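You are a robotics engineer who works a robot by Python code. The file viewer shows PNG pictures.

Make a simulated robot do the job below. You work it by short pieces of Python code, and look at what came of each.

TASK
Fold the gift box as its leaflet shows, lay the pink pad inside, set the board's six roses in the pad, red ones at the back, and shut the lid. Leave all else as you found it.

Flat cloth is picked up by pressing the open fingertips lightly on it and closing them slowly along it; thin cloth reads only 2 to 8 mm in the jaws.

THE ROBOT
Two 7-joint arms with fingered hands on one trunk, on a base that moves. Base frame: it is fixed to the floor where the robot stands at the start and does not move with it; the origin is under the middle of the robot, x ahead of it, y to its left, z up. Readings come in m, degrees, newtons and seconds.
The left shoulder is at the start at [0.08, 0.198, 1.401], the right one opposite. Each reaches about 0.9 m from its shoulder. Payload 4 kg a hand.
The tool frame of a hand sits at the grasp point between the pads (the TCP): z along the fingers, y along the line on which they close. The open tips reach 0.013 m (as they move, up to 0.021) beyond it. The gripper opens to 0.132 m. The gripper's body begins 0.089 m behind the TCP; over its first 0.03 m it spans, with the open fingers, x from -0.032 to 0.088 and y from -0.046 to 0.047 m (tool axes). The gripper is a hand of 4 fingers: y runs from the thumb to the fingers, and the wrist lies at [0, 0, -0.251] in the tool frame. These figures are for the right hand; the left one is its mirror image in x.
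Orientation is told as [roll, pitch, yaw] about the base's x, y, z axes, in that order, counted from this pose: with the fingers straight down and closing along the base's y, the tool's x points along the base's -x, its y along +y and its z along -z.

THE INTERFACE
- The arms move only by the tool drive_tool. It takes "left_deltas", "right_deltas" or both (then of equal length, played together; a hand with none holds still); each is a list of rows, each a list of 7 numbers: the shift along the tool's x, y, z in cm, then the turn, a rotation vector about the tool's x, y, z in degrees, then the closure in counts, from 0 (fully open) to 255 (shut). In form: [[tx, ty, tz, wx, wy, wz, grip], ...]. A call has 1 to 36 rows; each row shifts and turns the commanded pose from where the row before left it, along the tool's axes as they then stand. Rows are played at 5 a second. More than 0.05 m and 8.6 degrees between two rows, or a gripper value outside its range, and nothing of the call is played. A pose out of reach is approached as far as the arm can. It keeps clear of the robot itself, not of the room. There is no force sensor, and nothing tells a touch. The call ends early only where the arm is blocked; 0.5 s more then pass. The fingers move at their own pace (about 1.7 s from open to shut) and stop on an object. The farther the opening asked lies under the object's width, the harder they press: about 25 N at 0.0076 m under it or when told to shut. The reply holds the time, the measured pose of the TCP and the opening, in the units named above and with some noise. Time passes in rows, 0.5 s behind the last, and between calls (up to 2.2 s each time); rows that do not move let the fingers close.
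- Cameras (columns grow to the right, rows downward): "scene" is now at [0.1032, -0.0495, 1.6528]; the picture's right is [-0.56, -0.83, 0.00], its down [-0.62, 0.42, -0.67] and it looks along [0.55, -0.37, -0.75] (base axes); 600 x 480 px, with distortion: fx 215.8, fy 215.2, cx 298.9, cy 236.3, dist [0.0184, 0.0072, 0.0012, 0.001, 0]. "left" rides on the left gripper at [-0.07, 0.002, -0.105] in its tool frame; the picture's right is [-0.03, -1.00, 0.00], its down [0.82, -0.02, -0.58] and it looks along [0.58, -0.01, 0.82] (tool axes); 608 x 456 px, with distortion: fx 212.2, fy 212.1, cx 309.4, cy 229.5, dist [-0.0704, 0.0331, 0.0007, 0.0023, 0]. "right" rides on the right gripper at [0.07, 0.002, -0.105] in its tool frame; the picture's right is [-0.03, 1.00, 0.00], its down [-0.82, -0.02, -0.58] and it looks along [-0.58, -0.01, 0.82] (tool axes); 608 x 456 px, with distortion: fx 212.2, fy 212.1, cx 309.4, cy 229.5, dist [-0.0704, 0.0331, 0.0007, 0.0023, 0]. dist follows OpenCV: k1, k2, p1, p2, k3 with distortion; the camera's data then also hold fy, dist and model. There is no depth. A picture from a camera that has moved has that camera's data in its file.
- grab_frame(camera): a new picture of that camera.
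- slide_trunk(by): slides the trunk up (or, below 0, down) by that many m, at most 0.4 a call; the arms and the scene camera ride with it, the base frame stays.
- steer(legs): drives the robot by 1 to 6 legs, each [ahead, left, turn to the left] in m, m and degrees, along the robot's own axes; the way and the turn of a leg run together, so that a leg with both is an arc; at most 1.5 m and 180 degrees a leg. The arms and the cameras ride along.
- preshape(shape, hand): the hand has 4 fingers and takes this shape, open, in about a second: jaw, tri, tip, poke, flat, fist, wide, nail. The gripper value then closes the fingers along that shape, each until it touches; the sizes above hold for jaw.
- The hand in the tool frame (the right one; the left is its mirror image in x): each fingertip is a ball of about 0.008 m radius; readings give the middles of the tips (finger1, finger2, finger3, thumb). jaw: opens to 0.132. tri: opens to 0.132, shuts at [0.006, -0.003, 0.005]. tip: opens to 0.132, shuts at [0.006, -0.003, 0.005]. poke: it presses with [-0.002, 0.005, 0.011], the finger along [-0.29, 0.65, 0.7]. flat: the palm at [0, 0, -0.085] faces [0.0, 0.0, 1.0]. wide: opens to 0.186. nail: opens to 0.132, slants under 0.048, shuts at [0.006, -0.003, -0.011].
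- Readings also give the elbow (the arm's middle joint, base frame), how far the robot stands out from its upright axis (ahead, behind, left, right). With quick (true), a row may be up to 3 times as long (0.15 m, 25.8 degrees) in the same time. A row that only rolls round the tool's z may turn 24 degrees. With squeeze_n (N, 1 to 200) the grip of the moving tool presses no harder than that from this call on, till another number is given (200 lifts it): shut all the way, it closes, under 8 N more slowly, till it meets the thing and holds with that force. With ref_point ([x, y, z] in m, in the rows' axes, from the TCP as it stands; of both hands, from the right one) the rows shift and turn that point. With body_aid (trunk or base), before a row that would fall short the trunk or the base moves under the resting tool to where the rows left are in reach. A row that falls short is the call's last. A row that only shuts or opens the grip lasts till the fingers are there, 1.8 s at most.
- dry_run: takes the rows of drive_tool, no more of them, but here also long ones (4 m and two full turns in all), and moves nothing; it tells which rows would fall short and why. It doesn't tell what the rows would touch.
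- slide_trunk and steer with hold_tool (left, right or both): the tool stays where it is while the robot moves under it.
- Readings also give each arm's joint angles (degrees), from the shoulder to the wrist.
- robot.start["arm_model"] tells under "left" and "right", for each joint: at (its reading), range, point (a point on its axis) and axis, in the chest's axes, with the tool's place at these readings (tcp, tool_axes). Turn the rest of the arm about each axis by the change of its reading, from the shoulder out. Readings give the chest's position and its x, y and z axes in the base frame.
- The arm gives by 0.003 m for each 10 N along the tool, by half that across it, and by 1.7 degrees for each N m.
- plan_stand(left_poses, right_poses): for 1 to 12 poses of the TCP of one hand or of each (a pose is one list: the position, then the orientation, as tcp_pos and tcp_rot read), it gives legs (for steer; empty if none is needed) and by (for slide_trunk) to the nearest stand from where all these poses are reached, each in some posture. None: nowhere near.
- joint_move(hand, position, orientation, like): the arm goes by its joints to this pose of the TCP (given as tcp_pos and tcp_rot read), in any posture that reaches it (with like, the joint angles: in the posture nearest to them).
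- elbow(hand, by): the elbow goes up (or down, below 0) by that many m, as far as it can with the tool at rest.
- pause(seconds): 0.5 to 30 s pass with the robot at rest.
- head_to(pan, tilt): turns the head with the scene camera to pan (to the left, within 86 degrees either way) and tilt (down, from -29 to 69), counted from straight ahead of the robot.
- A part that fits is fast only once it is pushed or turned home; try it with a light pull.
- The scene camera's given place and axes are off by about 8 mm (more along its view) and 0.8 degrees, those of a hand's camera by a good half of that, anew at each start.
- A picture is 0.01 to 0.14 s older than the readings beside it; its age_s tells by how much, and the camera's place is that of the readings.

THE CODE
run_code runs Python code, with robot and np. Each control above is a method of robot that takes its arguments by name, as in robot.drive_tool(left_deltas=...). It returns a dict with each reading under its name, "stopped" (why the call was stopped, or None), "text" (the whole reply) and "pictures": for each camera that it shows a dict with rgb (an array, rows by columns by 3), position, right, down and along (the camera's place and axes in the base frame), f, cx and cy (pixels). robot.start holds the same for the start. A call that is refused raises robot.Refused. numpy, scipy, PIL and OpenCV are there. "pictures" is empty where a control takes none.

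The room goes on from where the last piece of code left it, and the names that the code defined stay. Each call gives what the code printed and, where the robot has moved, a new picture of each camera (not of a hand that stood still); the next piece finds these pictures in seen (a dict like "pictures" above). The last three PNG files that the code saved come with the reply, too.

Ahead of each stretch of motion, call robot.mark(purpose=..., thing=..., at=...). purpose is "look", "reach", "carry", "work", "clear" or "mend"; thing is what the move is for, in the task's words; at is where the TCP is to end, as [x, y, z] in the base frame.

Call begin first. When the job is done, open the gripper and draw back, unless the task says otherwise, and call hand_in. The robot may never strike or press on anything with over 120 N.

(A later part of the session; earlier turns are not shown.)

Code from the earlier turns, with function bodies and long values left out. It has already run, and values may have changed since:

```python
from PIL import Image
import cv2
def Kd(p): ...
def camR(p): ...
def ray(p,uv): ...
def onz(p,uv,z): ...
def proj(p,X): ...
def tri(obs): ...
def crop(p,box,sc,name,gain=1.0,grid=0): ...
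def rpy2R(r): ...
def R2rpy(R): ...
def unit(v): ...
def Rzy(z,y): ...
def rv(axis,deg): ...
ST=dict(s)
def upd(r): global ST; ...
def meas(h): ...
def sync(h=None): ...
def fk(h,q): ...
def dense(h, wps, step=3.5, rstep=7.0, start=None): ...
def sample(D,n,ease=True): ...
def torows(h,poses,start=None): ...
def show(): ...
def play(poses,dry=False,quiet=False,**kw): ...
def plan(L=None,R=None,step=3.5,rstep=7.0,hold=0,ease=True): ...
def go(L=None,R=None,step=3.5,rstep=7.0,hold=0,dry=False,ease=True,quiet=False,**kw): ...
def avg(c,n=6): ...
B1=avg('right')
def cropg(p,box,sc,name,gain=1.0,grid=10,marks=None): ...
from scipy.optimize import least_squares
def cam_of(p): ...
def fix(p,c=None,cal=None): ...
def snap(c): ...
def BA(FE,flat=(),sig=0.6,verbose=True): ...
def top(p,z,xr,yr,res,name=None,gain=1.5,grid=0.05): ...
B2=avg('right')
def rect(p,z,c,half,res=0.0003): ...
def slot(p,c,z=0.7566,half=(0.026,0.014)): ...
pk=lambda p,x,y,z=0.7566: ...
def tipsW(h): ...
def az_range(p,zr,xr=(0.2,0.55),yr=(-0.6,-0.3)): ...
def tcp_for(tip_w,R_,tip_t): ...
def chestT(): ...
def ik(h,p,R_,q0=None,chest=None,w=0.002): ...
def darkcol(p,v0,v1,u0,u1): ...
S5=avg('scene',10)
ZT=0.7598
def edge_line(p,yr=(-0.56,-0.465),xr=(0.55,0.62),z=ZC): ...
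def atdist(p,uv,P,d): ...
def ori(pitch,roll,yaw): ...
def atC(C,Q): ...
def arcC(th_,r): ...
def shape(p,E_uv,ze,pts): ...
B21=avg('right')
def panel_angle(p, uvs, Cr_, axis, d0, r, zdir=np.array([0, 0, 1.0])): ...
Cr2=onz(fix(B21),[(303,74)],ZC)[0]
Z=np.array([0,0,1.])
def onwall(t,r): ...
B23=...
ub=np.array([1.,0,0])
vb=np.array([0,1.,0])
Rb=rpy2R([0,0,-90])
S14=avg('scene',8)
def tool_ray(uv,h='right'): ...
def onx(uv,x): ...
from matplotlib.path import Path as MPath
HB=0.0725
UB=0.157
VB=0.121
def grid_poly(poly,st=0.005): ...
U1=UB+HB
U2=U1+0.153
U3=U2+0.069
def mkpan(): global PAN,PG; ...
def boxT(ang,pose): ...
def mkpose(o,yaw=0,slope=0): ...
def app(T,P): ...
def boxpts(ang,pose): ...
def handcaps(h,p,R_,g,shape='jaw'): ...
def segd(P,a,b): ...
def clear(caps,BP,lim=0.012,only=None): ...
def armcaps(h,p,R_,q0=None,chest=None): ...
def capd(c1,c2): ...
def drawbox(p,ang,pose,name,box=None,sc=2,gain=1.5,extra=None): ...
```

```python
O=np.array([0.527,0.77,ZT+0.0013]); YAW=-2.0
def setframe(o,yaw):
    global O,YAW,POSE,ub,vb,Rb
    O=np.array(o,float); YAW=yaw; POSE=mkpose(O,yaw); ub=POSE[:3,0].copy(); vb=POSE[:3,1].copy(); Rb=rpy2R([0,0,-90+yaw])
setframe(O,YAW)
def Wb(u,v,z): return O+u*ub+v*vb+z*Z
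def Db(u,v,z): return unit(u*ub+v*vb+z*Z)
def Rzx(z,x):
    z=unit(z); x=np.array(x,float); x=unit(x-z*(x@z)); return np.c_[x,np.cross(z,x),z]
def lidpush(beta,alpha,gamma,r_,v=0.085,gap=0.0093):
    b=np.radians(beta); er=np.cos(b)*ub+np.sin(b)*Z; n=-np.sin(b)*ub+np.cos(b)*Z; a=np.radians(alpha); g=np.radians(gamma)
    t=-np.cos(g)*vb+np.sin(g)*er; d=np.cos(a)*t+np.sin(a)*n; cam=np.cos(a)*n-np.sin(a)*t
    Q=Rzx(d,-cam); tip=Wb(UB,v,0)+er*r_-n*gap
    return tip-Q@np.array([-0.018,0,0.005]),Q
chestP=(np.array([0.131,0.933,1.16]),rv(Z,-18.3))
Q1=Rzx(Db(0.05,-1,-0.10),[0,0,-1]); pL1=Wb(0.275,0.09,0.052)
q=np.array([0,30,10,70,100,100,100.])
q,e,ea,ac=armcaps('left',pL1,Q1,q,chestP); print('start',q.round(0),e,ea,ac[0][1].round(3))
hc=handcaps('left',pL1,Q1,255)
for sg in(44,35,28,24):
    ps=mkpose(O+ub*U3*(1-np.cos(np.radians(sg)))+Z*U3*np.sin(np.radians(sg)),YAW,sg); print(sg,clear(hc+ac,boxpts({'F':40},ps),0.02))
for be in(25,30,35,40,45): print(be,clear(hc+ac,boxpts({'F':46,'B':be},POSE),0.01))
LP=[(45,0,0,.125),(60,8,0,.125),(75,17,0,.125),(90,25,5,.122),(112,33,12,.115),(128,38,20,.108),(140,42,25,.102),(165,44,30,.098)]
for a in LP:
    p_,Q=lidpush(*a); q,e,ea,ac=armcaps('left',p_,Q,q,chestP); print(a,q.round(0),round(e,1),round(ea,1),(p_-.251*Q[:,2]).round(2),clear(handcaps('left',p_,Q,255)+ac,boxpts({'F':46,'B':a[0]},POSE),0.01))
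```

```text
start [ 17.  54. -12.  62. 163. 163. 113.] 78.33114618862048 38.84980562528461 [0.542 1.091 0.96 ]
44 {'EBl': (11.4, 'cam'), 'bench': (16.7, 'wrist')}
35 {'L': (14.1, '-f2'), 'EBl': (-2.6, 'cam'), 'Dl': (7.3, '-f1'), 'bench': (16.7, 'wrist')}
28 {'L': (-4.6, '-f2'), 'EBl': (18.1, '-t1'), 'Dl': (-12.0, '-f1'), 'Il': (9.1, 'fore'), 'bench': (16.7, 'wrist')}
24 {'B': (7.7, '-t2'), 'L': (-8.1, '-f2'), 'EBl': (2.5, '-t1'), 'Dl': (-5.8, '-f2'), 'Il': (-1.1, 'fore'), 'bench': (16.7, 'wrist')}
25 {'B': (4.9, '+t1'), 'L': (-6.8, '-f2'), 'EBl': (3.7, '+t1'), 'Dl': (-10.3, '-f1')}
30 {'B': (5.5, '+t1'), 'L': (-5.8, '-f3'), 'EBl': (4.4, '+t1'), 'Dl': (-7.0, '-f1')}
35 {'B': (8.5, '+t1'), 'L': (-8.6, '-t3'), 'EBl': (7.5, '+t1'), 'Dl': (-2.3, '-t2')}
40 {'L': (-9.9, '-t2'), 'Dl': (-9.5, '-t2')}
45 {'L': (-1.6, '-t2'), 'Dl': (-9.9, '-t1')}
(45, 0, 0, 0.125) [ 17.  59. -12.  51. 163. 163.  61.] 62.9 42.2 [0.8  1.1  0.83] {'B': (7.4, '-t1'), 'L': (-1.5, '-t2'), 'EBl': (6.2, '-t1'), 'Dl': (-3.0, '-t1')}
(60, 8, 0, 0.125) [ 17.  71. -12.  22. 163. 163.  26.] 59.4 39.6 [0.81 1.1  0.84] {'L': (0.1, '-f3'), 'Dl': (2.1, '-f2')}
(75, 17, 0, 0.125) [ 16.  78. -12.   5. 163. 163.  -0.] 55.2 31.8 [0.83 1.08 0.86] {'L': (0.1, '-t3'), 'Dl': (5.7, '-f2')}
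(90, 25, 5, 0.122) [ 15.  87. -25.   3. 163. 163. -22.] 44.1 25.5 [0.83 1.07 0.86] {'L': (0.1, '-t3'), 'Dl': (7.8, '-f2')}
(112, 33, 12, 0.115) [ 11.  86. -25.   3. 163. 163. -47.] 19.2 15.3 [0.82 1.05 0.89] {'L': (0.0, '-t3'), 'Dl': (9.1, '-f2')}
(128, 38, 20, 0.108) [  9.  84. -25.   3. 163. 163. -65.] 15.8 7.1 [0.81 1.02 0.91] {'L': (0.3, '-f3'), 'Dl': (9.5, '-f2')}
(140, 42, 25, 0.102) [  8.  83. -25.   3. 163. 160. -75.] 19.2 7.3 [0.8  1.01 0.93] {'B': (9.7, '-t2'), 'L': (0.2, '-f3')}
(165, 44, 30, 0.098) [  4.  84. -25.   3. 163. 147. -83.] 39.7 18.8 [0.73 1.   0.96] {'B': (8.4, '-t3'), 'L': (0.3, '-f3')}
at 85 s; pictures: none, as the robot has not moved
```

```python
def iksearch(h,p,R_,chest=None):
    out=[]
    for j5 in(-120,-40,40,120):
        for j6 in(-110,110):
            for j7 in(-90,90):
                q,e,ea,_=ik(h,p,R_,[0,25,10,70,j5,j6,j7],chest,w=0.0005)
                if e<1 and ea<1 and not any(np.abs(q[4:]-o[4:]).max()<40 for o in out): out.append(q.round(0))
    return out
print(iksearch('left',pL1,Q1,chestP))
for a in (LP[0],LP[3],LP[-1]): print(a,iksearch('left',*lidpush(*a),chestP))
for h,sg in(('left',1),('right',-1)):
    for yaw in(90,-90):
        for tilt in(0,25,50):
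            Q=rv([1,0,0],-sg*tilt)@rpy2R([0,0,yaw]); print(h,yaw,tilt,iksearch(h,np.array([0.6,0.77+sg*0.12,0.80]),Q,(np.array([0.1,0.77,1.2]),np.eye(3))))
```

```text
[array([  19.,   38.,    1.,   42., -130.,  108.,  137.]), array([  19.,   40.,   -4.,   45.,  119., -108.,   26.])]
(45, 0, 0, 0.125) [array([  19.,   41.,   -2.,   40., -128.,  113.,   87.]), array([  19.,   36.,   22.,   12.,  126., -113.,  -28.])]
(90, 25, 5, 0.122) [array([  15.,   46.,    2.,   32., -154.,  153.,   14.]), array([  15.,   44.,   16.,   13.,  151., -152.,  -45.])]
(165, 44, 30, 0.098) [array([   6.,   -1.,   73.,   21.,  120., -157., -112.]), array([  6.,  -0.,  68.,  28., 160., 163., -71.])]
left 90 0 [array([ -11.,   -5.,   55.,   65.,   66., -155., -104.]), array([-11.,  -1.,  47.,  72., 107., 163., -63.])]
left 90 25 [array([   4.,   -7.,   55.,   65.,   85., -145., -115.]), array([  4.,   5.,  28.,  85., 136., 161., -62.])]
left 90 50 [array([  15.,    9.,   18.,   81.,  114., -149., -114.])]
left -90 0 [array([ -11.,   -4.,   54.,   66.,   67., -156.,   78.]), array([-11.,  -1.,  47.,  72., 107., 163., 117.])]
left -90 25 [array([   4.,   -2.,   42.,   75.,   92., -153.,   73.]), array([  4.,   6.,  26.,  87., 135., 163., 117.])]
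left -90 50 [array([  15.,  -12.,   88.,    8.,   89., -121.,   27.])]
right 90 0 [array([ -10.,   -6.,   58.,   63.,   64., -153., -106.]), array([-10.,  -1.,  47.,  72., 107., 163., -63.])]
right 90 25 [array([   4.,   -7.,   54.,   65.,   85., -146., -115.]), array([  4.,   5.,  28.,  85., 136., 162., -62.])]
right 90 50 [array([  15.,    9.,   18.,   81.,  114., -149., -114.])]
right -90 0 [array([ -10.,   -4.,   54.,   66.,   67., -156.,   77.]), array([-10.,  -1.,  47.,  72., 107., 163., 117.])]
right -90 25 [array([   4.,   -1.,   40.,   76.,   93., -154.,   73.]), array([  4.,   6.,  26.,  87., 135., 163., 116.])]
right -90 50 [array([  15.,  -11.,   88.,    7.,   89., -120.,   26.])]
at 85 s; pictures: none, as the robot has not moved
```

```python
Qa=rv(Z,18)@rv([1,0,0],-48)@rpy2R([0,0,-90]); pa=np.array([0.56,1.40,1.06])
print(iksearch('left',pa,Qa))
robot.mark(purpose='reach',thing='gift box lid (from below)',at=list(map(float,pL1)))
try:
    r=upd(robot.joint_move(hand='left',position=list(map(float,pa)),orientation=list(map(float,R2rpy(Qa))),like=[50,25,20,50,90,-125,40])); print(r['stopped']); sync('left'); show()
except robot.Refused as e: print('refused',e)
```

```text
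[array([  57.,   20.,   65.,    3.,  107., -156.,   36.]), array([ 57.,  19.,  61.,  10., 147., 163.,  78.])]
None
left [0.5604 1.4014 1.061 ] [ -0.5 -48.3 -71.6] open 0.132 err mm [0. 0. 0.] deg 0.0 q [57.7, 19.9, 59.2, 10.5, 114.2, -163.1, 44.8]
right [0.6528 0.7786 1.291 ] [ 40.1  -0.1 -90.4] open 0.014 err mm [-0.7 -2.4  1.3] deg 0.1 q [-9.6, -11.5, 75.0, 94.0, 101.0, 161.6, 112.1]
t 92.4 base [0.1287, 0.9292, -0.3] chest [0.1326, 0.9331, 1.4216]
at 92 s; pictures: scene, left
```

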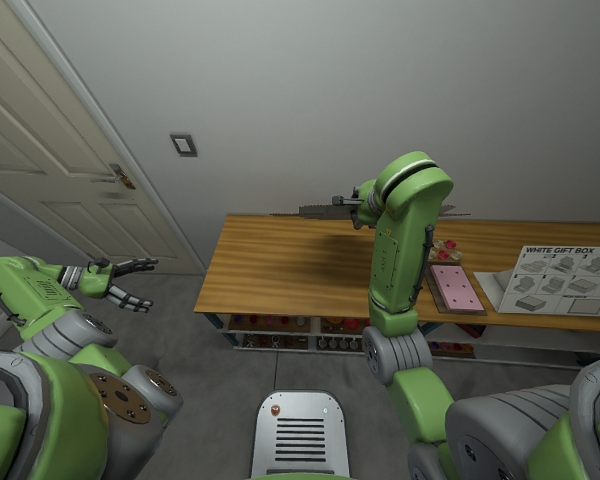

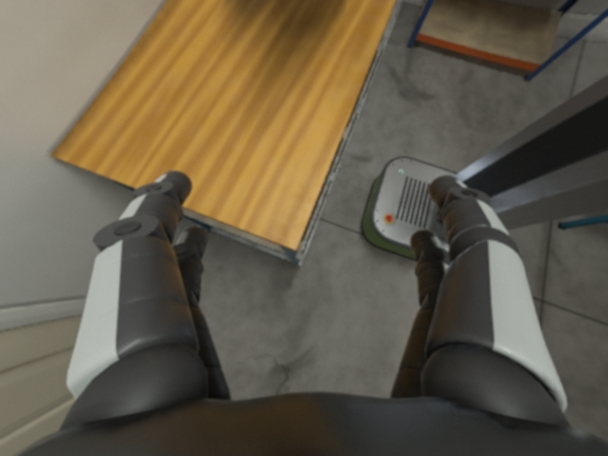

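```python
setframe([0.526,0.745,ZT+0.0013],-2.0)
robot.mark(purpose='carry',thing='gift box blank',at=[0.51,0.776,0.78])
r=upd(robot.steer(legs=[[0,0,-18]],hold_tool='right')); print(r['stopped'])
r=upd(robot.slide_trunk(by=-0.165)); print(r['stopped']); sync(); show(); print(ST['right_fingertips'])
L2=avg('left'); S15=avg('scene')
```

```text
None
None
left [0.6838 1.2437 0.8958] [ -0.3 -48.2 -89.5] open 0.132 err mm [0. 0. 0.] deg 0.0 q [57.7, 19.9, 57.8, 12.2, 115.1, -163.9, 45.7]
right [0.6523 0.7772 1.1242] [ 40.3  -0.2 -90.6] open 0.0134 err mm [0. 0. 0.] deg 0.0 q [-28.4, 8.3, 56.0, 91.5, 105.5, 155.9, 117.7]
t 98.0 base [0.1332, 0.9281, -18.4] chest [0.1334, 0.9328, 1.2597]
[[0.0181, 0.0043, 0.0005], [-0.0179, 0.0035, 0.0015], [-0.0188, -0.0088, 0.0021], [0.0183, -0.0095, 0.002]]
at 98 s; pictures: scene, right, left
```

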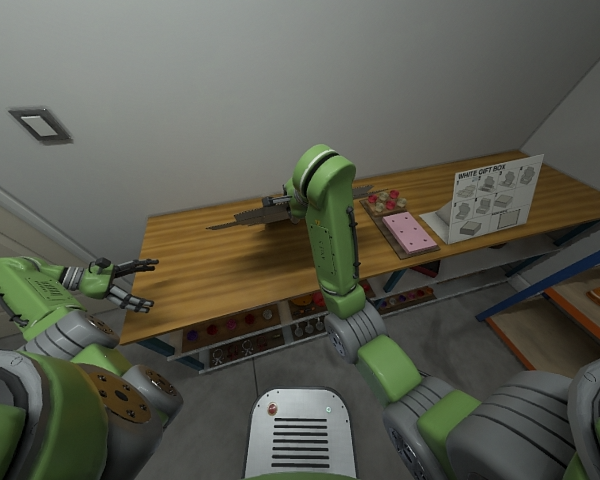

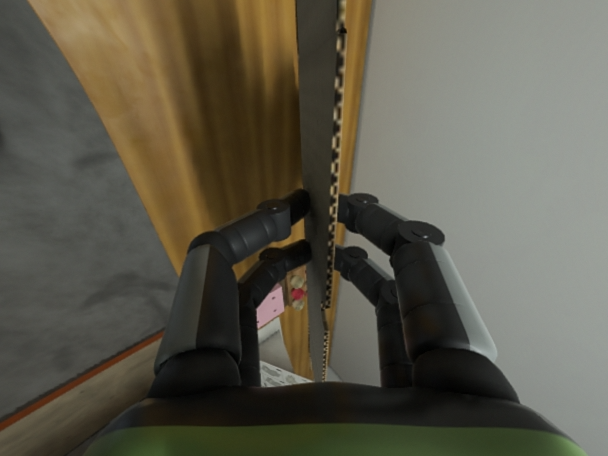

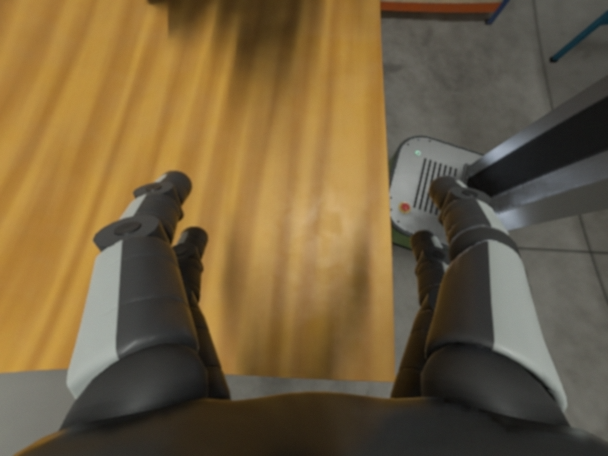

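```python
print(onz(fix(L2),[(381,10),(386,130),(393.5,300),(393.5,379),(240,376)],ZT))
cropg(L2,(120,0,330,80),5,'a.png',1.8)
def hangpose(pin,thw,fold,yaw=None,r_=0.036,v=0.031):
    yaw=YAW if yaw is None else yaw; u_=rv(Z,yaw)[:,0]; v_=rv(Z,yaw)[:,1]
    cr=pin-r_*(-np.cos(np.radians(thw))*u_+np.sin(np.radians(thw))*Z)-v*v_
    return mkpose(cr,yaw,thw-fold)
drawbox(S15,{'F':31},hangpose(meas('right')[0],75,31,-0.6),'b.png',(180,150,420,270),5)
```

```text
[[0.5692 0.8352 0.7598]
 [0.578  1.0729 0.7598]
 [0.585  1.3008 0.7598]
 [0.5899 1.3836 0.7598]
 [0.756  1.3822 0.7598]]
at 98 s; pictures: a.png, b.png
```

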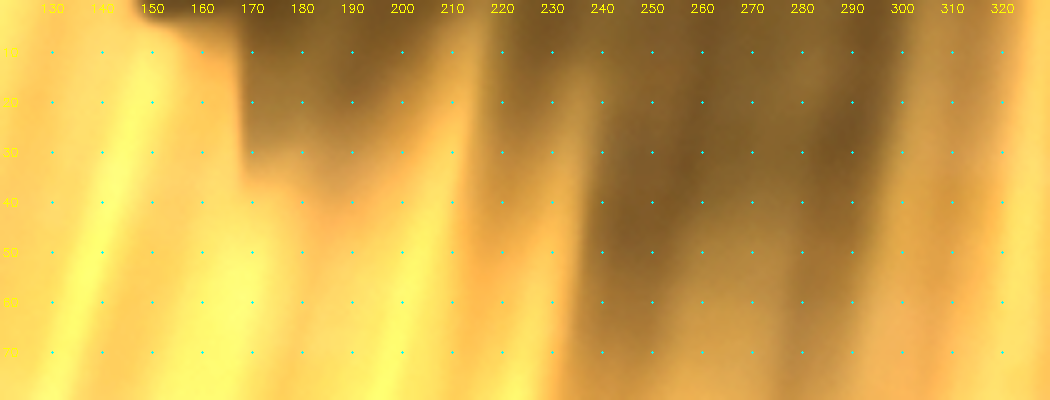

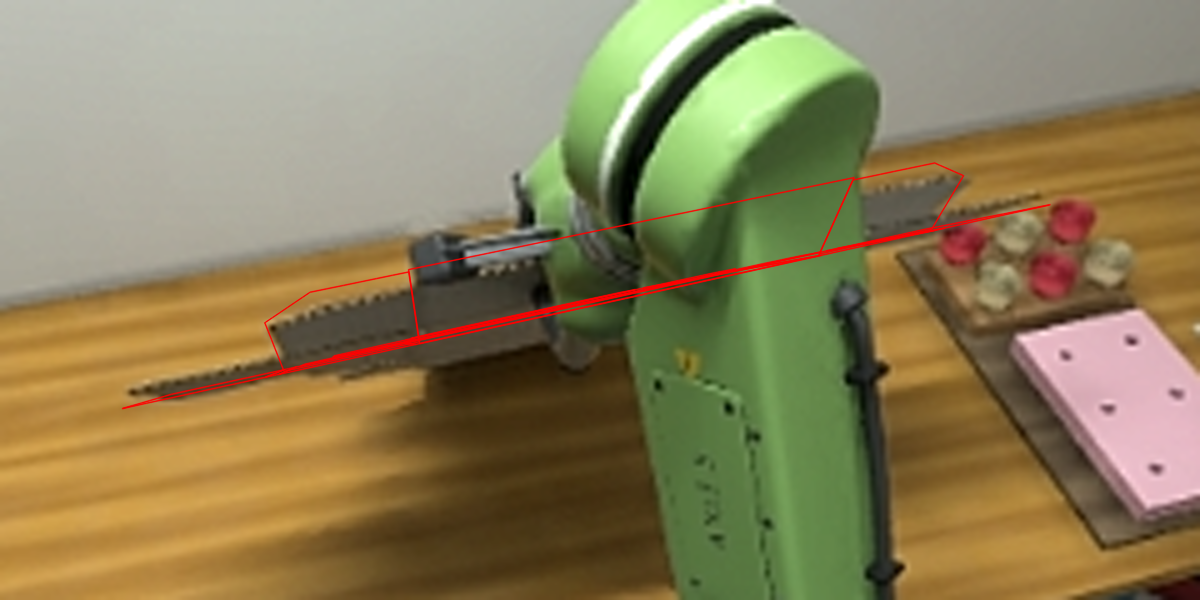

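```python
def pin_from(cr_u,cr_z,thw,v=0.031,r_=0.036): return Wb(cr_u-r_*np.cos(np.radians(thw)),v,cr_z+r_*np.sin(np.radians(thw)))
def arcstate(sg): return U3*(1-np.cos(np.radians(sg))),U3*np.sin(np.radians(sg))
RP=[(pin_from(*arcstate(36),78),40),(pin_from(*arcstate(28),72),35),(pin_from(0.02,0.15,62),30),(pin_from(0.0,0.08,48),24),(pin_from(0.002,0.02,48),18),(pin_from(0.002,-0.009,52),15)]
Q1=Rzx(Db(0.12,-1,-0.13),[0,0,-1]); pL1=Wb(0.272,0.095,0.055)
LP=[(45,0,0,.125),(60,8,0,.125),(75,17,3,.125),(90,25,8,.122),(112,33,12,.115),(128,38,16,.108),(140,42,20,.102),(165,44,25,.098)]
for tz in(1.19,1.16):
    ch=(np.array([0.1334,0.9328,tz]),chestT()[1]); print('trunk',tz)
    q=None
    for p_,pi in RP:
        q,e,ea,pts=ik('right',p_,ori(pi,0,0),q,ch); print('  R',p_.round(3),q.round(0),round(e,1),round(ea,1))
    q=[19,40,-4,45,119,-108,26]
    q,e,ea,ac=armcaps('left',pL1,Q1,q,ch); print('  L start',q.round(0),round(e,1),round(ea,1)); hc=handcaps('left',pL1,Q1,255)
    for sg in(40,36,32,28): print('    ',sg,clear(hc+ac,boxpts({'F':40},mkpose(Wb(arcstate(sg)[0],0,arcstate(sg)[1]),YAW,sg)),0.02))
    for z_,sg in((.15,13),(.12,5),(0.08,-3),(0.02,-13)): print('    ',sg,clear(hc+ac,boxpts({'F':46},mkpose(Wb(0.005,0,z_),YAW,sg)),0.02))
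    for a in LP:
        p_,Q=lidpush(*a); q,e,ea,ac=armcaps('left',p_,Q,q,ch); print('  L',a,q.round(0),round(e,1),round(ea,1),clear(handcaps('left',p_,Q,255)+ac,boxpts({'F':46,'B':a[0]},POSE),0.008))
```

```text
trunk 1.19
  R [0.606 0.773 1.062] [-29.  -5.  71.  91.  99. 162. 113.] 0.0 0.0
  R [0.569 0.775 1.007] [-30. -16.  70.  98.  98. 163. 114.] 0.0 0.0
  R [0.53  0.776 0.943] [-31. -22.  60. 109. 100. 161. 118.] 0.0 0.0
  R [0.503 0.777 0.868] [-31. -23.  45. 116. 109. 153. 126.] 0.0 0.0
  R [0.505 0.777 0.808] [-30. -18.  35. 113. 117. 146. 133.] 0.0 0.0
  R [0.507 0.777 0.78 ] [-29. -16.  31. 110. 120. 143. 135.] 0.0 0.0
  L start [ 16.  34.  -3.  51. 114. -99.  23.] 0.0 0.0
     40 {'EBl': (-5.2, 'cam')}
     36 {'L': (18.9, '-f2'), 'EBl': (-12.0, 'cam'), 'Dl': (10.0, '-f1')}
     32 {'L': (7.7, '-f2'), 'EBl': (0.9, 'cam'), 'Dl': (-1.4, '-f1')}
     28 {'B': (19.8, '-t2'), 'L': (-3.7, '-f2'), 'EBl': (13.3, 'body'), 'Dl': (-11.9, '-f1')}
     13 {'B': (9.8, '-t1'), 'L': (-3.0, '-f2'), 'EBl': (4.0, '-t1'), 'Dl': (-11.5, '-f1'), 'Il': (17.0, 'fore')}
     5 {'B': (11.6, '-t1'), 'L': (8.7, '-f2'), 'EBl': (4.6, '-t1'), 'Dl': (-0.6, '-f1'), 'Il': (17.0, 'fore')}
     -3 {'B': (3.8, '-t1'), 'L': (5.7, '-t2'), 'EBl': (-4.0, '-t1'), 'Dl': (0.3, '-f1')}
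     -13 {'B': (-3.1, '-t2'), 'L': (-10.4, '-t2'), 'EBl': (-4.9, '-t1'), 'Dl': (-9.7, '-t2')}
  L (45, 0, 0, 0.125) [  16.   49.  -10.   31.  125. -109.  -30.] 0.0 0.0 {'B': (7.4, '-t1'), 'L': (-1.5, '-t2'), 'EBl': (6.2, '-t1'), 'Dl': (-3.0, '-t1')}
  L (60, 8, 0, 0.125) [  16.   53.  -11.   25.  132. -120.  -41.] 0.0 0.0 {'L': (0.1, '-f3'), 'Dl': (2.1, '-f2')}
  L (75, 17, 3, 0.125) [  15.   58.  -12.   19.  139. -133.  -52.] 1.9 0.7 {'L': (0.0, '-t3'), 'Dl': (5.3, '-f2')}
  L (90, 25, 8, 0.122) [  13.   59.  -12.   19.  146. -146.  -58.] 2.9 1.0 {'L': (0.1, '-t3'), 'Dl': (7.4, '-f2')}
  L (112, 33, 12, 0.115) [  11.   39.   16.   23.  153. -162.  -58.] 0.0 0.0 {'L': (0.0, '-t3')}
  L (128, 38, 16, 0.108) [   9.   27.   39.   15.  144. -163.  -74.] 0.0 0.0 {'L': (0.3, '-t3')}
  L (140, 42, 20, 0.102) [   7.   20.   47.   19.  137. -163.  -84.] 0.0 0.0 {'L': (0.3, '-f3')}
  L (165, 44, 25, 0.098) [   4.    3.   46.   53.  121. -155. -102.] 0.0 0.0 {'L': (0.3, '-f3')}
trunk 1.16
  R [0.606 0.773 1.062] [-29.  -6.  82.  82.  97. 163. 112.] 0.0 0.0
  R [0.569 0.775 1.007] [-30. -19.  83.  89.  98. 163. 114.] 0.0 0.0
  R [0.53  0.776 0.943] [-31. -28.  75. 100.  99. 162. 116.] 0.0 0.0
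  R [0.503 0.777 0.868] [-31. -29.  60. 109. 105. 157. 123.] 0.0 0.0
  R [0.505 0.777 0.808] [-30. -24.  49. 107. 112. 152. 128.] 0.0 0.0
  R [0.507 0.777 0.78 ] [-29. -21.  44. 105. 115. 149. 130.] 0.0 0.0
  L start [  16.   31.    0.   57.  113. -100.   30.] 0.0 0.0
     40 {'EBl': (-5.2, 'cam')}
     36 {'L': (18.9, '-f2'), 'EBl': (-12.0, 'cam'), 'Dl': (10.0, '-f1')}
     32 {'L': (7.7, '-f2'), 'EBl': (0.9, 'cam'), 'Dl': (-1.4, '-f1')}
     28 {'B': (19.8, '-t2'), 'L': (-3.7, '-f2'), 'EBl': (13.3, 'body'), 'Dl': (-11.9, '-f1')}
     13 {'B': (9.8, '-t1'), 'L': (-3.0, '-f2'), 'EBl': (4.0, '-t1'), 'Dl': (-11.5, '-f1'), 'Il': (18.7, 'fore')}
     5 {'B': (11.6, '-t1'), 'L': (8.7, '-f2'), 'EBl': (4.6, '-t1'), 'Dl': (-0.6, '-f1'), 'Il': (17.0, 'fore')}
     -3 {'B': (3.8, '-t1'), 'L': (5.7, '-t2'), 'EBl': (-4.0, '-t1'), 'Dl': (0.3, '-f1'), 'Il': (17.8, 'fore')}
     -13 {'B': (-3.1, '-t2'), 'L': (-10.4, '-t2'), 'EBl': (-4.9, '-t1'), 'Dl': (-9.7, '-t2')}
  L (45, 0, 0, 0.125) [  16.   41.   -6.   45.  125. -109.  -20.] 0.0 0.0 {'B': (7.4, '-t1'), 'L': (-1.5, '-t2'), 'EBl': (6.2, '-t1'), 'Dl': (-3.0, '-t1')}
  L (60, 8, 0, 0.125) [  16.   44.   -7.   42.  133. -120.  -29.] 0.0 0.0 {'L': (0.1, '-f3'), 'Dl': (2.1, '-f2')}
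  L (75, 17, 3, 0.125) [  15.   48.   -8.   38.  143. -133.  -38.] 0.0 0.0 {'L': (0.0, '-t3'), 'Dl': (5.3, '-f2')}
  L (90, 25, 8, 0.122) [  13.   51.   -9.   35.  153. -148.  -44.] 0.0 0.0 {'L': (0.1, '-t3'), 'Dl': (7.4, '-f2')}
  L (112, 33, 12, 0.115) [  11.   33.   32.   14.  155. -163.  -55.] 0.0 0.0 {'L': (0.0, '-t3')}
  L (128, 38, 16, 0.108) [   9.   26.   51.    4.  144. -163.  -74.] 0.0 0.0 {'L': (0.3, '-t3')}
  L (140, 42, 20, 0.102) [   7.   19.   58.    9.  137. -163.  -84.] 0.0 0.0 {'L': (0.3, '-f3')}
  L (165, 44, 25, 0.098) [   4.   -1.   60.   44.  122. -156. -100.] 0.0 0.0 {'L': (0.3, '-f3')}
at 98 s; pictures: none, as the robot has not moved
```

```python
Q1=Rzx(Db(0.05,-1,-0.13),[0,0,-1])
Lw=[(Wb(0.26,0.33,0.14),rv(ub,-62)@rpy2R([0,0,-88]),150),(Wb(0.283,0.25,0.135),Q1,255)]
Rw=[(pin_from(*arcstate(42),78),ori(40,0,0),255),(RP[0][0],ori(40,0,0),255)]
r=go(Lw,Rw,dry=True)
if 'every row' in r['text']:
    go(Lw,Rw)
    r=upd(robot.slide_trunk(by=-0.08,hold_tool='right')); print(r['stopped']); show(); sync('left')
    L3=avg('left'); S16=avg('scene')
    drawbox(L3,{'F':44},mkpose(Wb(arcstate(36)[0],0,arcstate(36)[1]),YAW,36),'b.png')
```

```text
left hand would fall short: row 11 (row 11: the arm is stretched; short by 0.004 m and 1.0 degrees; the last pose is in reach with the trunk moved by -0.15 m; with body_aid the robot looks for a place from which the rows are in reach)
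left fingertips at the last pose, as now bent (base frame): [[0.891, 0.979, 0.912], [0.891, 0.983, 0.877], [0.743, 0.982, 0.877], [0.743, 0.977, 0.913]]
right fingertips at the last pose, as now bent (base frame): [[0.609, 0.789, 1.063], [0.608, 0.753, 1.063], [0.599, 0.754, 1.054], [0.6, 0.79, 1.054]]
at 98 s; pictures: scene
```

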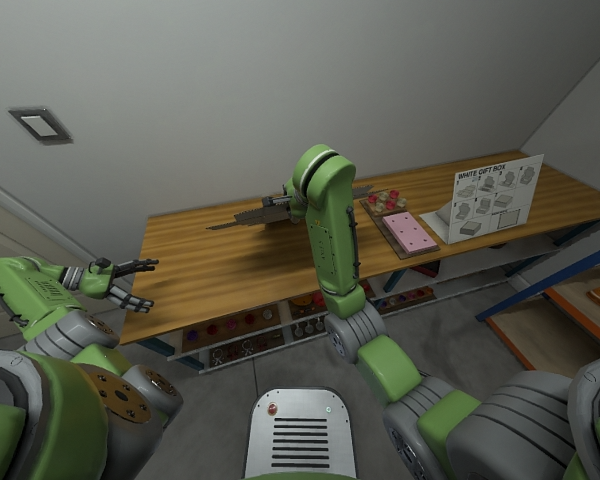

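```python
Lw=[(Wb(0.24,0.33,0.145),rv(ub,-62)@rpy2R([0,0,-88]),150),(Wb(0.272,0.25,0.148),Q1,255)]
r=go(Lw,Rw,dry=True)
if 'every row' in r['text']:
    go(Lw,Rw)
    r=upd(robot.slide_trunk(by=-0.085,hold_tool='right')); print(r['stopped']); show(); sync('left')
    L3=avg('left'); S16=avg('scene')
    drawbox(L3,{'F':44},mkpose(Wb(arcstate(36)[0],0,arcstate(36)[1]),YAW,36),'b.png')
```

```text
every row is in reach
left fingertips at the last pose, as now bent (base frame): [[0.88, 0.979, 0.926], [0.88, 0.983, 0.89], [0.732, 0.982, 0.89], [0.732, 0.977, 0.926]]
right fingertips at the last pose, as now bent (base frame): [[0.609, 0.79, 1.063], [0.608, 0.754, 1.063], [0.599, 0.754, 1.054], [0.6, 0.79, 1.054]]
left [0.8046 0.9851 0.9096] [ -2.  -82.6 -87.3] open 0.0019 err mm [-2.  -0.3  0.5] deg 0.3 q [33.2, 40.1, 17.4, 15.7, 123.4, -126.5, 25.9]
right [0.6072 0.7716 1.0609] [ 39.8  -0.1 -92. ] open 0.0134 err mm [ 1.4 -1.6 -0.8] deg 0.2 q [-29.5, -6.6, 54.7, 104.2, 110.7, 148.1, 126.2]
t 101.2 base [0.1332, 0.9281, -18.4] chest [0.1339, 0.9315, 1.2545]
None
left [0.8063 0.9859 0.824 ] [ -2.4 -82.7 -87. ] open 0.0 err mm [ -0.3   0.5 -85.1] deg 0.4 q [33.2, 43.4, 6.9, 23.7, 123.7, -126.8, 27.0]
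right [0.6078 0.7711 1.0615] [ 39.8  -0.2 -92. ] open 0.0138 err mm [ 2.  -2.1 -0.2] deg 0.3 q [-29.5, -6.1, 76.7, 86.6, 98.1, 161.9, 113.2]
t 103.0 base [0.1332, 0.9281, -18.4] chest [0.1345, 0.9319, 1.178]
at 103 s; pictures: scene, right, left, b.png
```

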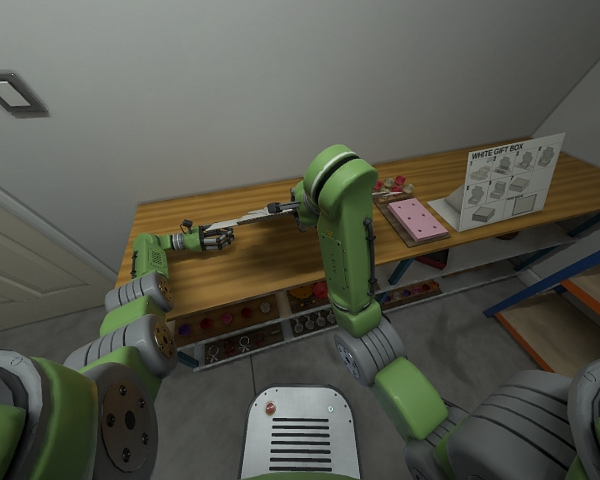

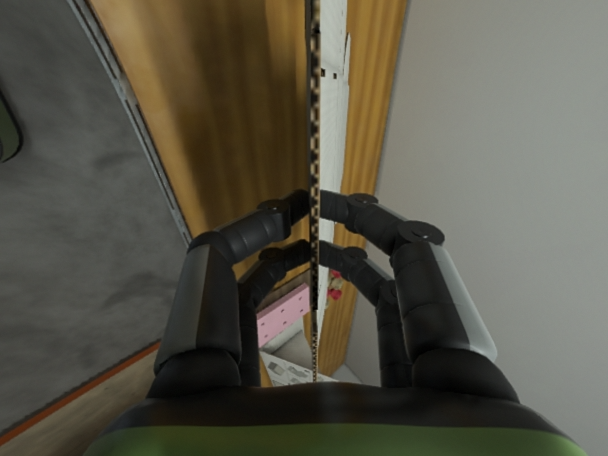

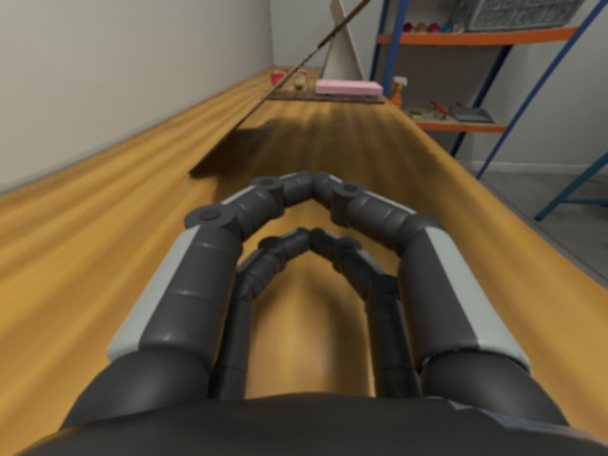

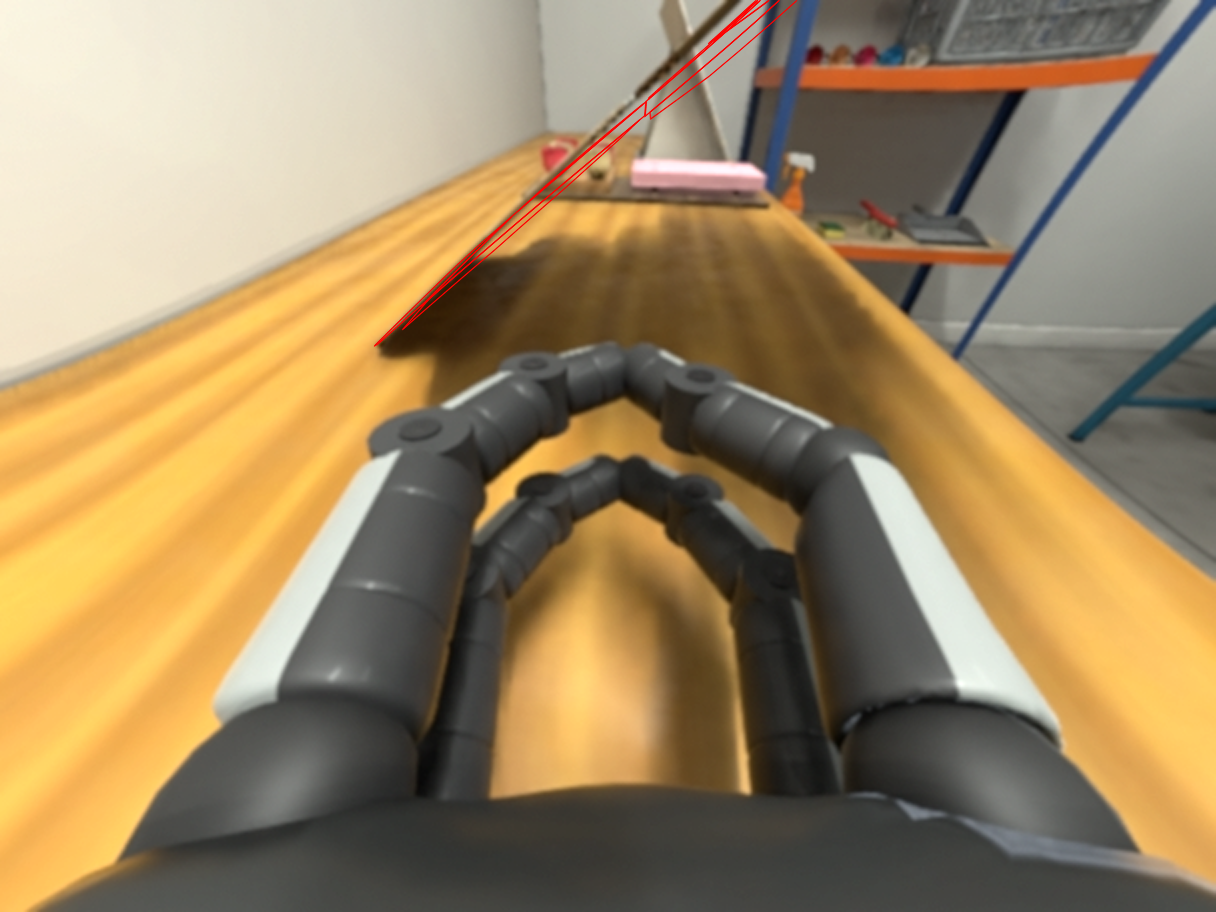

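```python
pL1=Wb(0.283,0.103,0.055)
Lw=[(pL1,Q1,255)]
Rw=[(pin_from(*arcstate(29),56),ori(35,0,0),255),(pin_from(0.025,0.15,48),ori(30,0,0),255),(pin_from(0.003,0.08,45),ori(24,0,0),255),(pin_from(0.002,0.02,48),ori(19,0,0),255),(pin_from(0.002,-0.007,50),ori(16,0,0),255)]
robot.mark(purpose='reach',thing='gift box lid (from below)',at=list(map(float,pL1)))
go(Lw,None,step=3)
robot.mark(purpose='carry',thing='gift box blank',at=list(map(float,Rw[-1][0])))
r=go(None,Rw,dry=True)
if 'every row' in r['text']:
    go(None,Rw,step=2.5,rstep=4)
    L4=avg('left'); S17=avg('scene'); B25=avg('right')
    ps=mkpose(Wb(0.002,0,-0.008),YAW,-19); drawbox(S17,{'F':68},ps,'a.png',(150,130,450,330),4); drawbox(B25,{'F':68},ps,'b.png')
```

```text
left [0.8132 0.8375 0.8165] [  0.6 -82.6 -89.6] open 0.0 err mm [ 0.8 -0.6  0.4] deg 0.2 q [17.7, 36.9, 8.5, 33.0, 116.4, -105.3, 21.7]
right [0.6066 0.7715 1.0621] [ 39.8   0.  -92. ] open 0.0138 err mm [ 0.8 -1.7  0.4] deg 0.2 q [-29.6, -6.2, 78.1, 85.4, 97.5, 162.4, 112.7]
t 104.7 base [0.1332, 0.9281, -18.4] chest [0.1335, 0.9316, 1.1729]
every row is in reach
right fingertips at the last pose, as now bent (base frame): [[0.51, 0.793, 0.782], [0.509, 0.757, 0.782], [0.497, 0.757, 0.777], [0.498, 0.794, 0.777]]
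left [0.8132 0.8375 0.8161] [  1.5 -82.8 -90.6] open 0.0 err mm [ 0.8 -0.6  0. ] deg 0.3 q [17.7, 37.7, 6.7, 33.8, 116.5, -105.2, 21.3]
right [0.5062 0.7742 0.7813] [ 16.2   0.6 -92. ] open 0.0139 err mm [ 0.2 -2.5 -0.4] deg 0.6 q [-29.3, -29.7, 53.6, 98.7, 126.0, 135.5, 140.7]
t 108.0 base [0.1332, 0.9281, -18.4] chest [0.133, 0.9307, 1.1745]
at 108 s; pictures: scene, right, left, a.png, b.png
```

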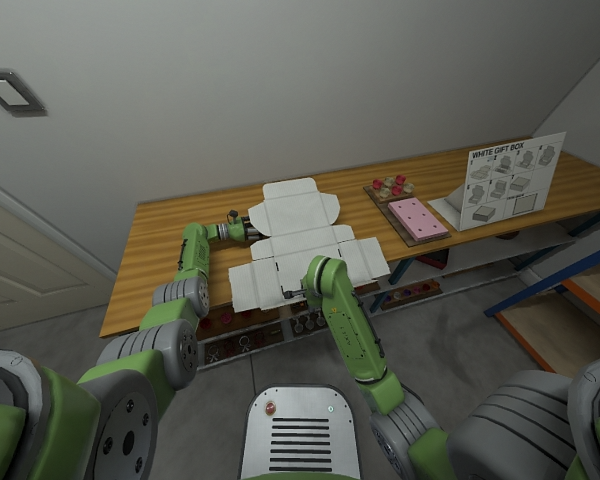

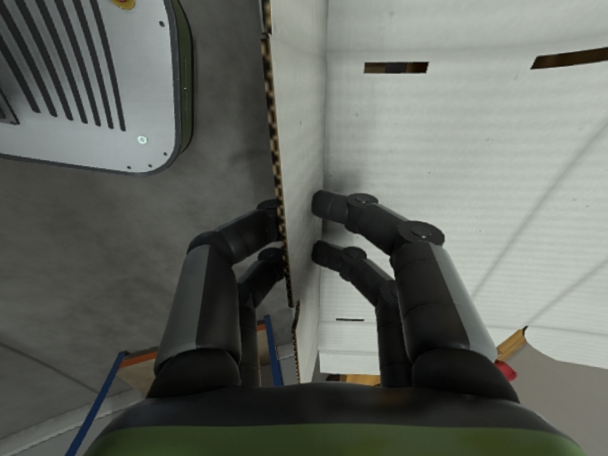

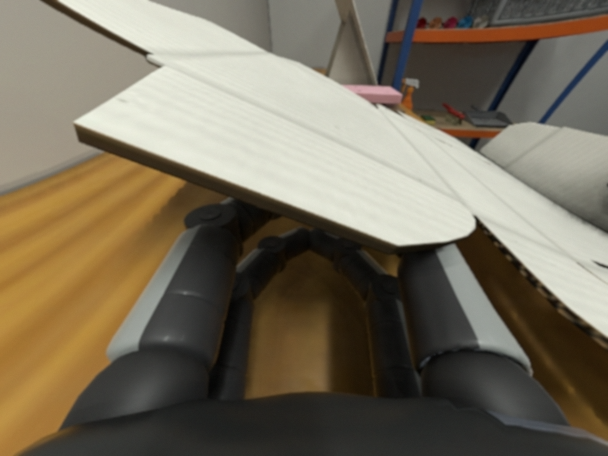

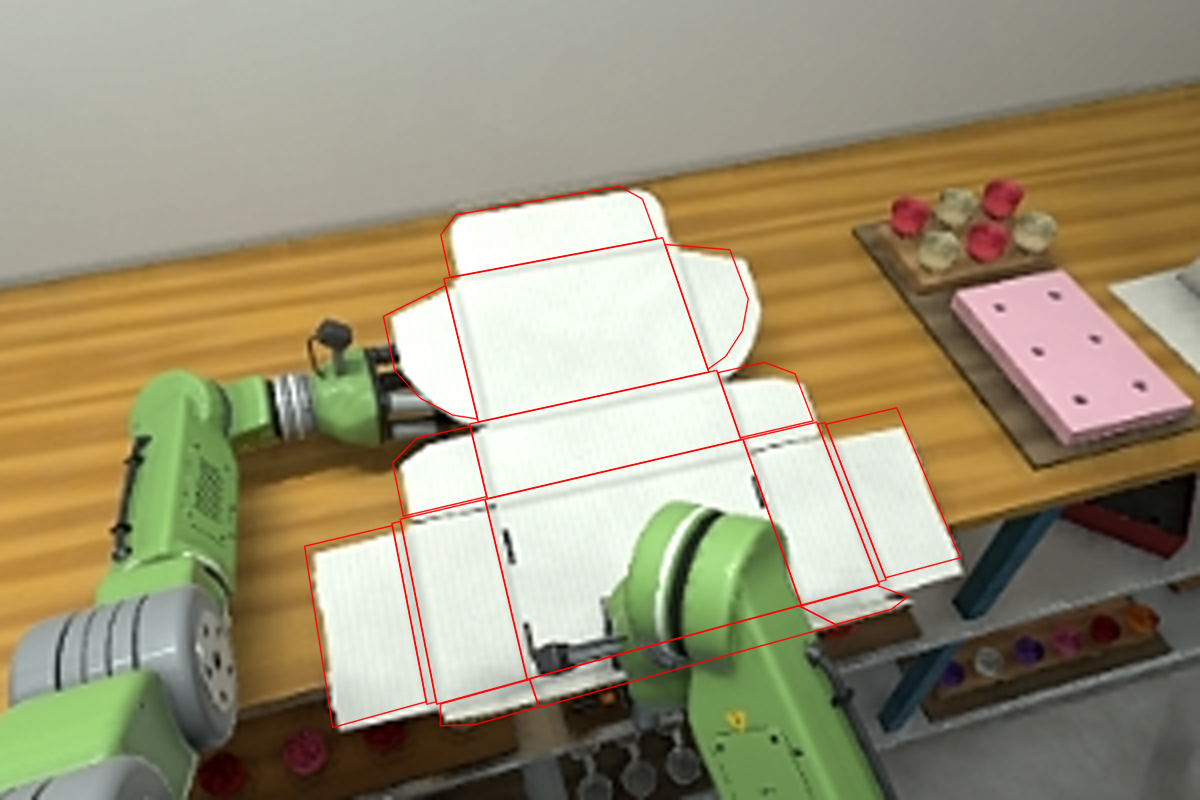

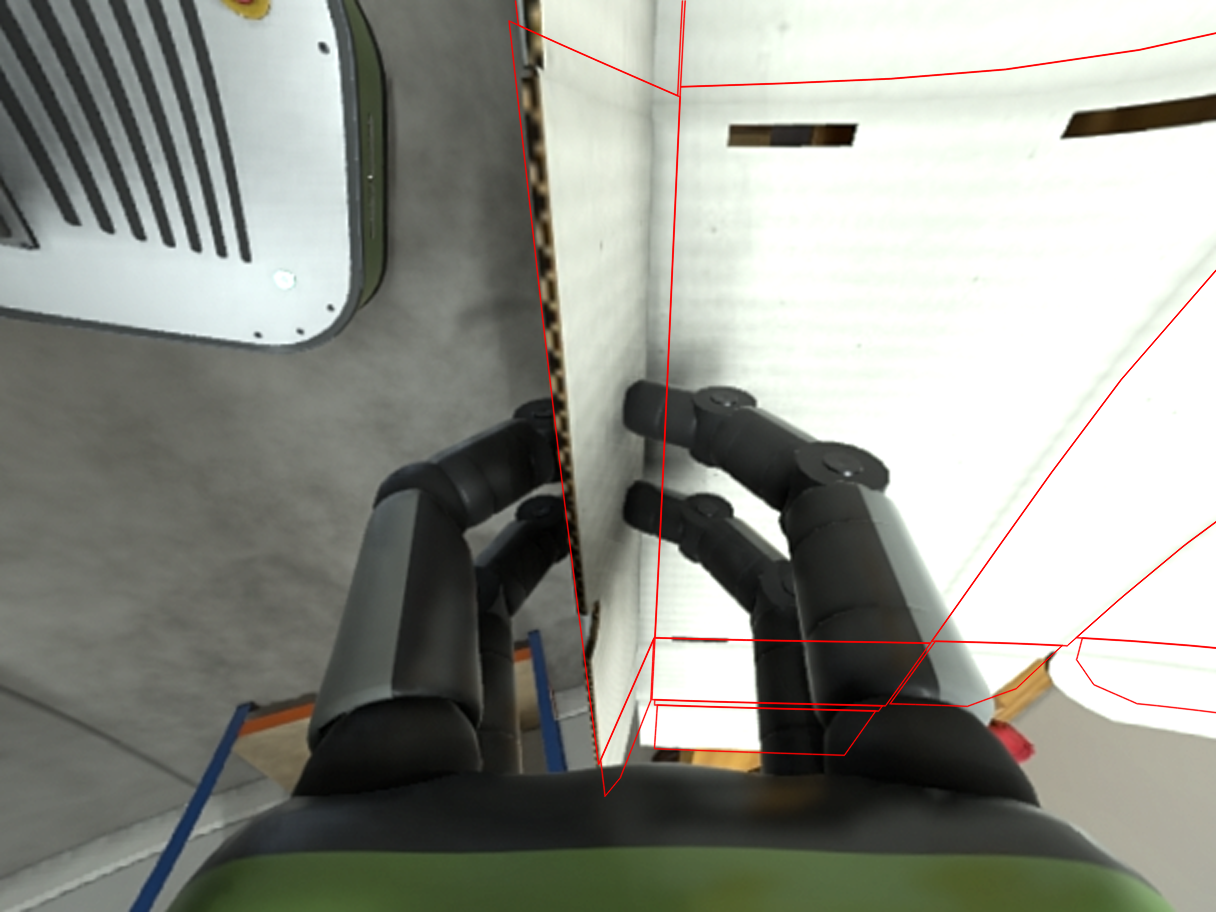

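```python
UB=0.158; VB=0.122; U1=UB+HB; U2=U1+0.153; U3=U2+0.069; mkpan()
def fitbox(obs,ang0,free,pose0,posefree='xyY',sig=None):
    # obs: (pic,panel,(u,v),pixel); pose0=(x,y,z,yaw,slope,roll)
    idx={'x':0,'y':1,'z':2,'Y':3,'S':4,'R':5}; pi=[idx[c] for c in posefree]; pics={id(o[0]):fix(o[0]) for o in obs}
    def un(x):
        ps=np.array(pose0,float); ps[pi]=x[:len(pi)]; a=dict(ang0); a.update(dict(zip(free,x[len(pi):])))
        T=mkpose(ps[:3],ps[3],ps[4]); T[:3,:3]=T[:3,:3]@rv([1,0,0],ps[5]); return ps,a,T
    def f(x):
        ps,a,T=un(x); TT=boxT(a,T)
        return np.concatenate([(proj(pics[id(p)],app(TT[k],[uv[0],uv[1],uv[2] if len(uv)>2 else 0.001]))[0]-px)*(0.6 if cam_of(p)=='scene' else 1) for p,k,uv,px in obs])
    x0=np.r_[np.array(pose0,float)[pi],[ang0.get(k,0) for k in free]]
    o=least_squares(f,x0,loss='soft_l1',x_scale=np.r_[[.01 if i<3 else 5 for i in pi],[5]*len(free)]); ps,a,T=un(o.x)
    print('pose',ps.round(4),{k:round(float(a[k]),1) for k in free},'res',np.abs(o.fun).reshape(-1,2).max(1).round(1)); return ps,a,T
obs=[(B25,'base',(.0225,.1162),(364,67.5)),(B25,'base',(.054,.1162),(428.5,67.3)),(B25,'base',(.1045,.1162),(534,62.5)),(B25,'base',(.0225,-.1162),(336,319.5)),(B25,'base',(.054,-.1162),(364,320)),(B25,'F',(-.072,.119),(267,33)),
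(S17,'base',(.120,.1162),(277,266.3)),(S17,'base',(.120,-.1162),(339.3,252.5)),(S17,'Il',(.004,.276),(234,312)),(S17,'Il',(.154,.276),(227.8,268.5)),(S17,'Ir',(.154,-.276),(375.5,236.5)),(S17,'Dl',(U1+.125,.174),(247,208)),(S17,'Dr',(U1+.125,-.174),(335.8,193))]
ps,a,T=fitbox(obs,{'F':68},['F','B'],(0.528,0.745,0.753,-2,-19,0),'xyzYSR')
drawbox(S17,a,T,'a.png',(150,130,450,330),4); drawbox(L4,a,T,'b.png')
```

```text
pose [  0.5179   0.7401   0.7513  -3.0124 -18.9987   0.9582] {'F': 77.4, 'B': 1.9} res [2.6 1.1 0.2 0.3 0.7 0.6 0.6 0.7 0.3 1.4 1.4 0.7 0.1]
at 108 s; pictures: a.png, b.png
```

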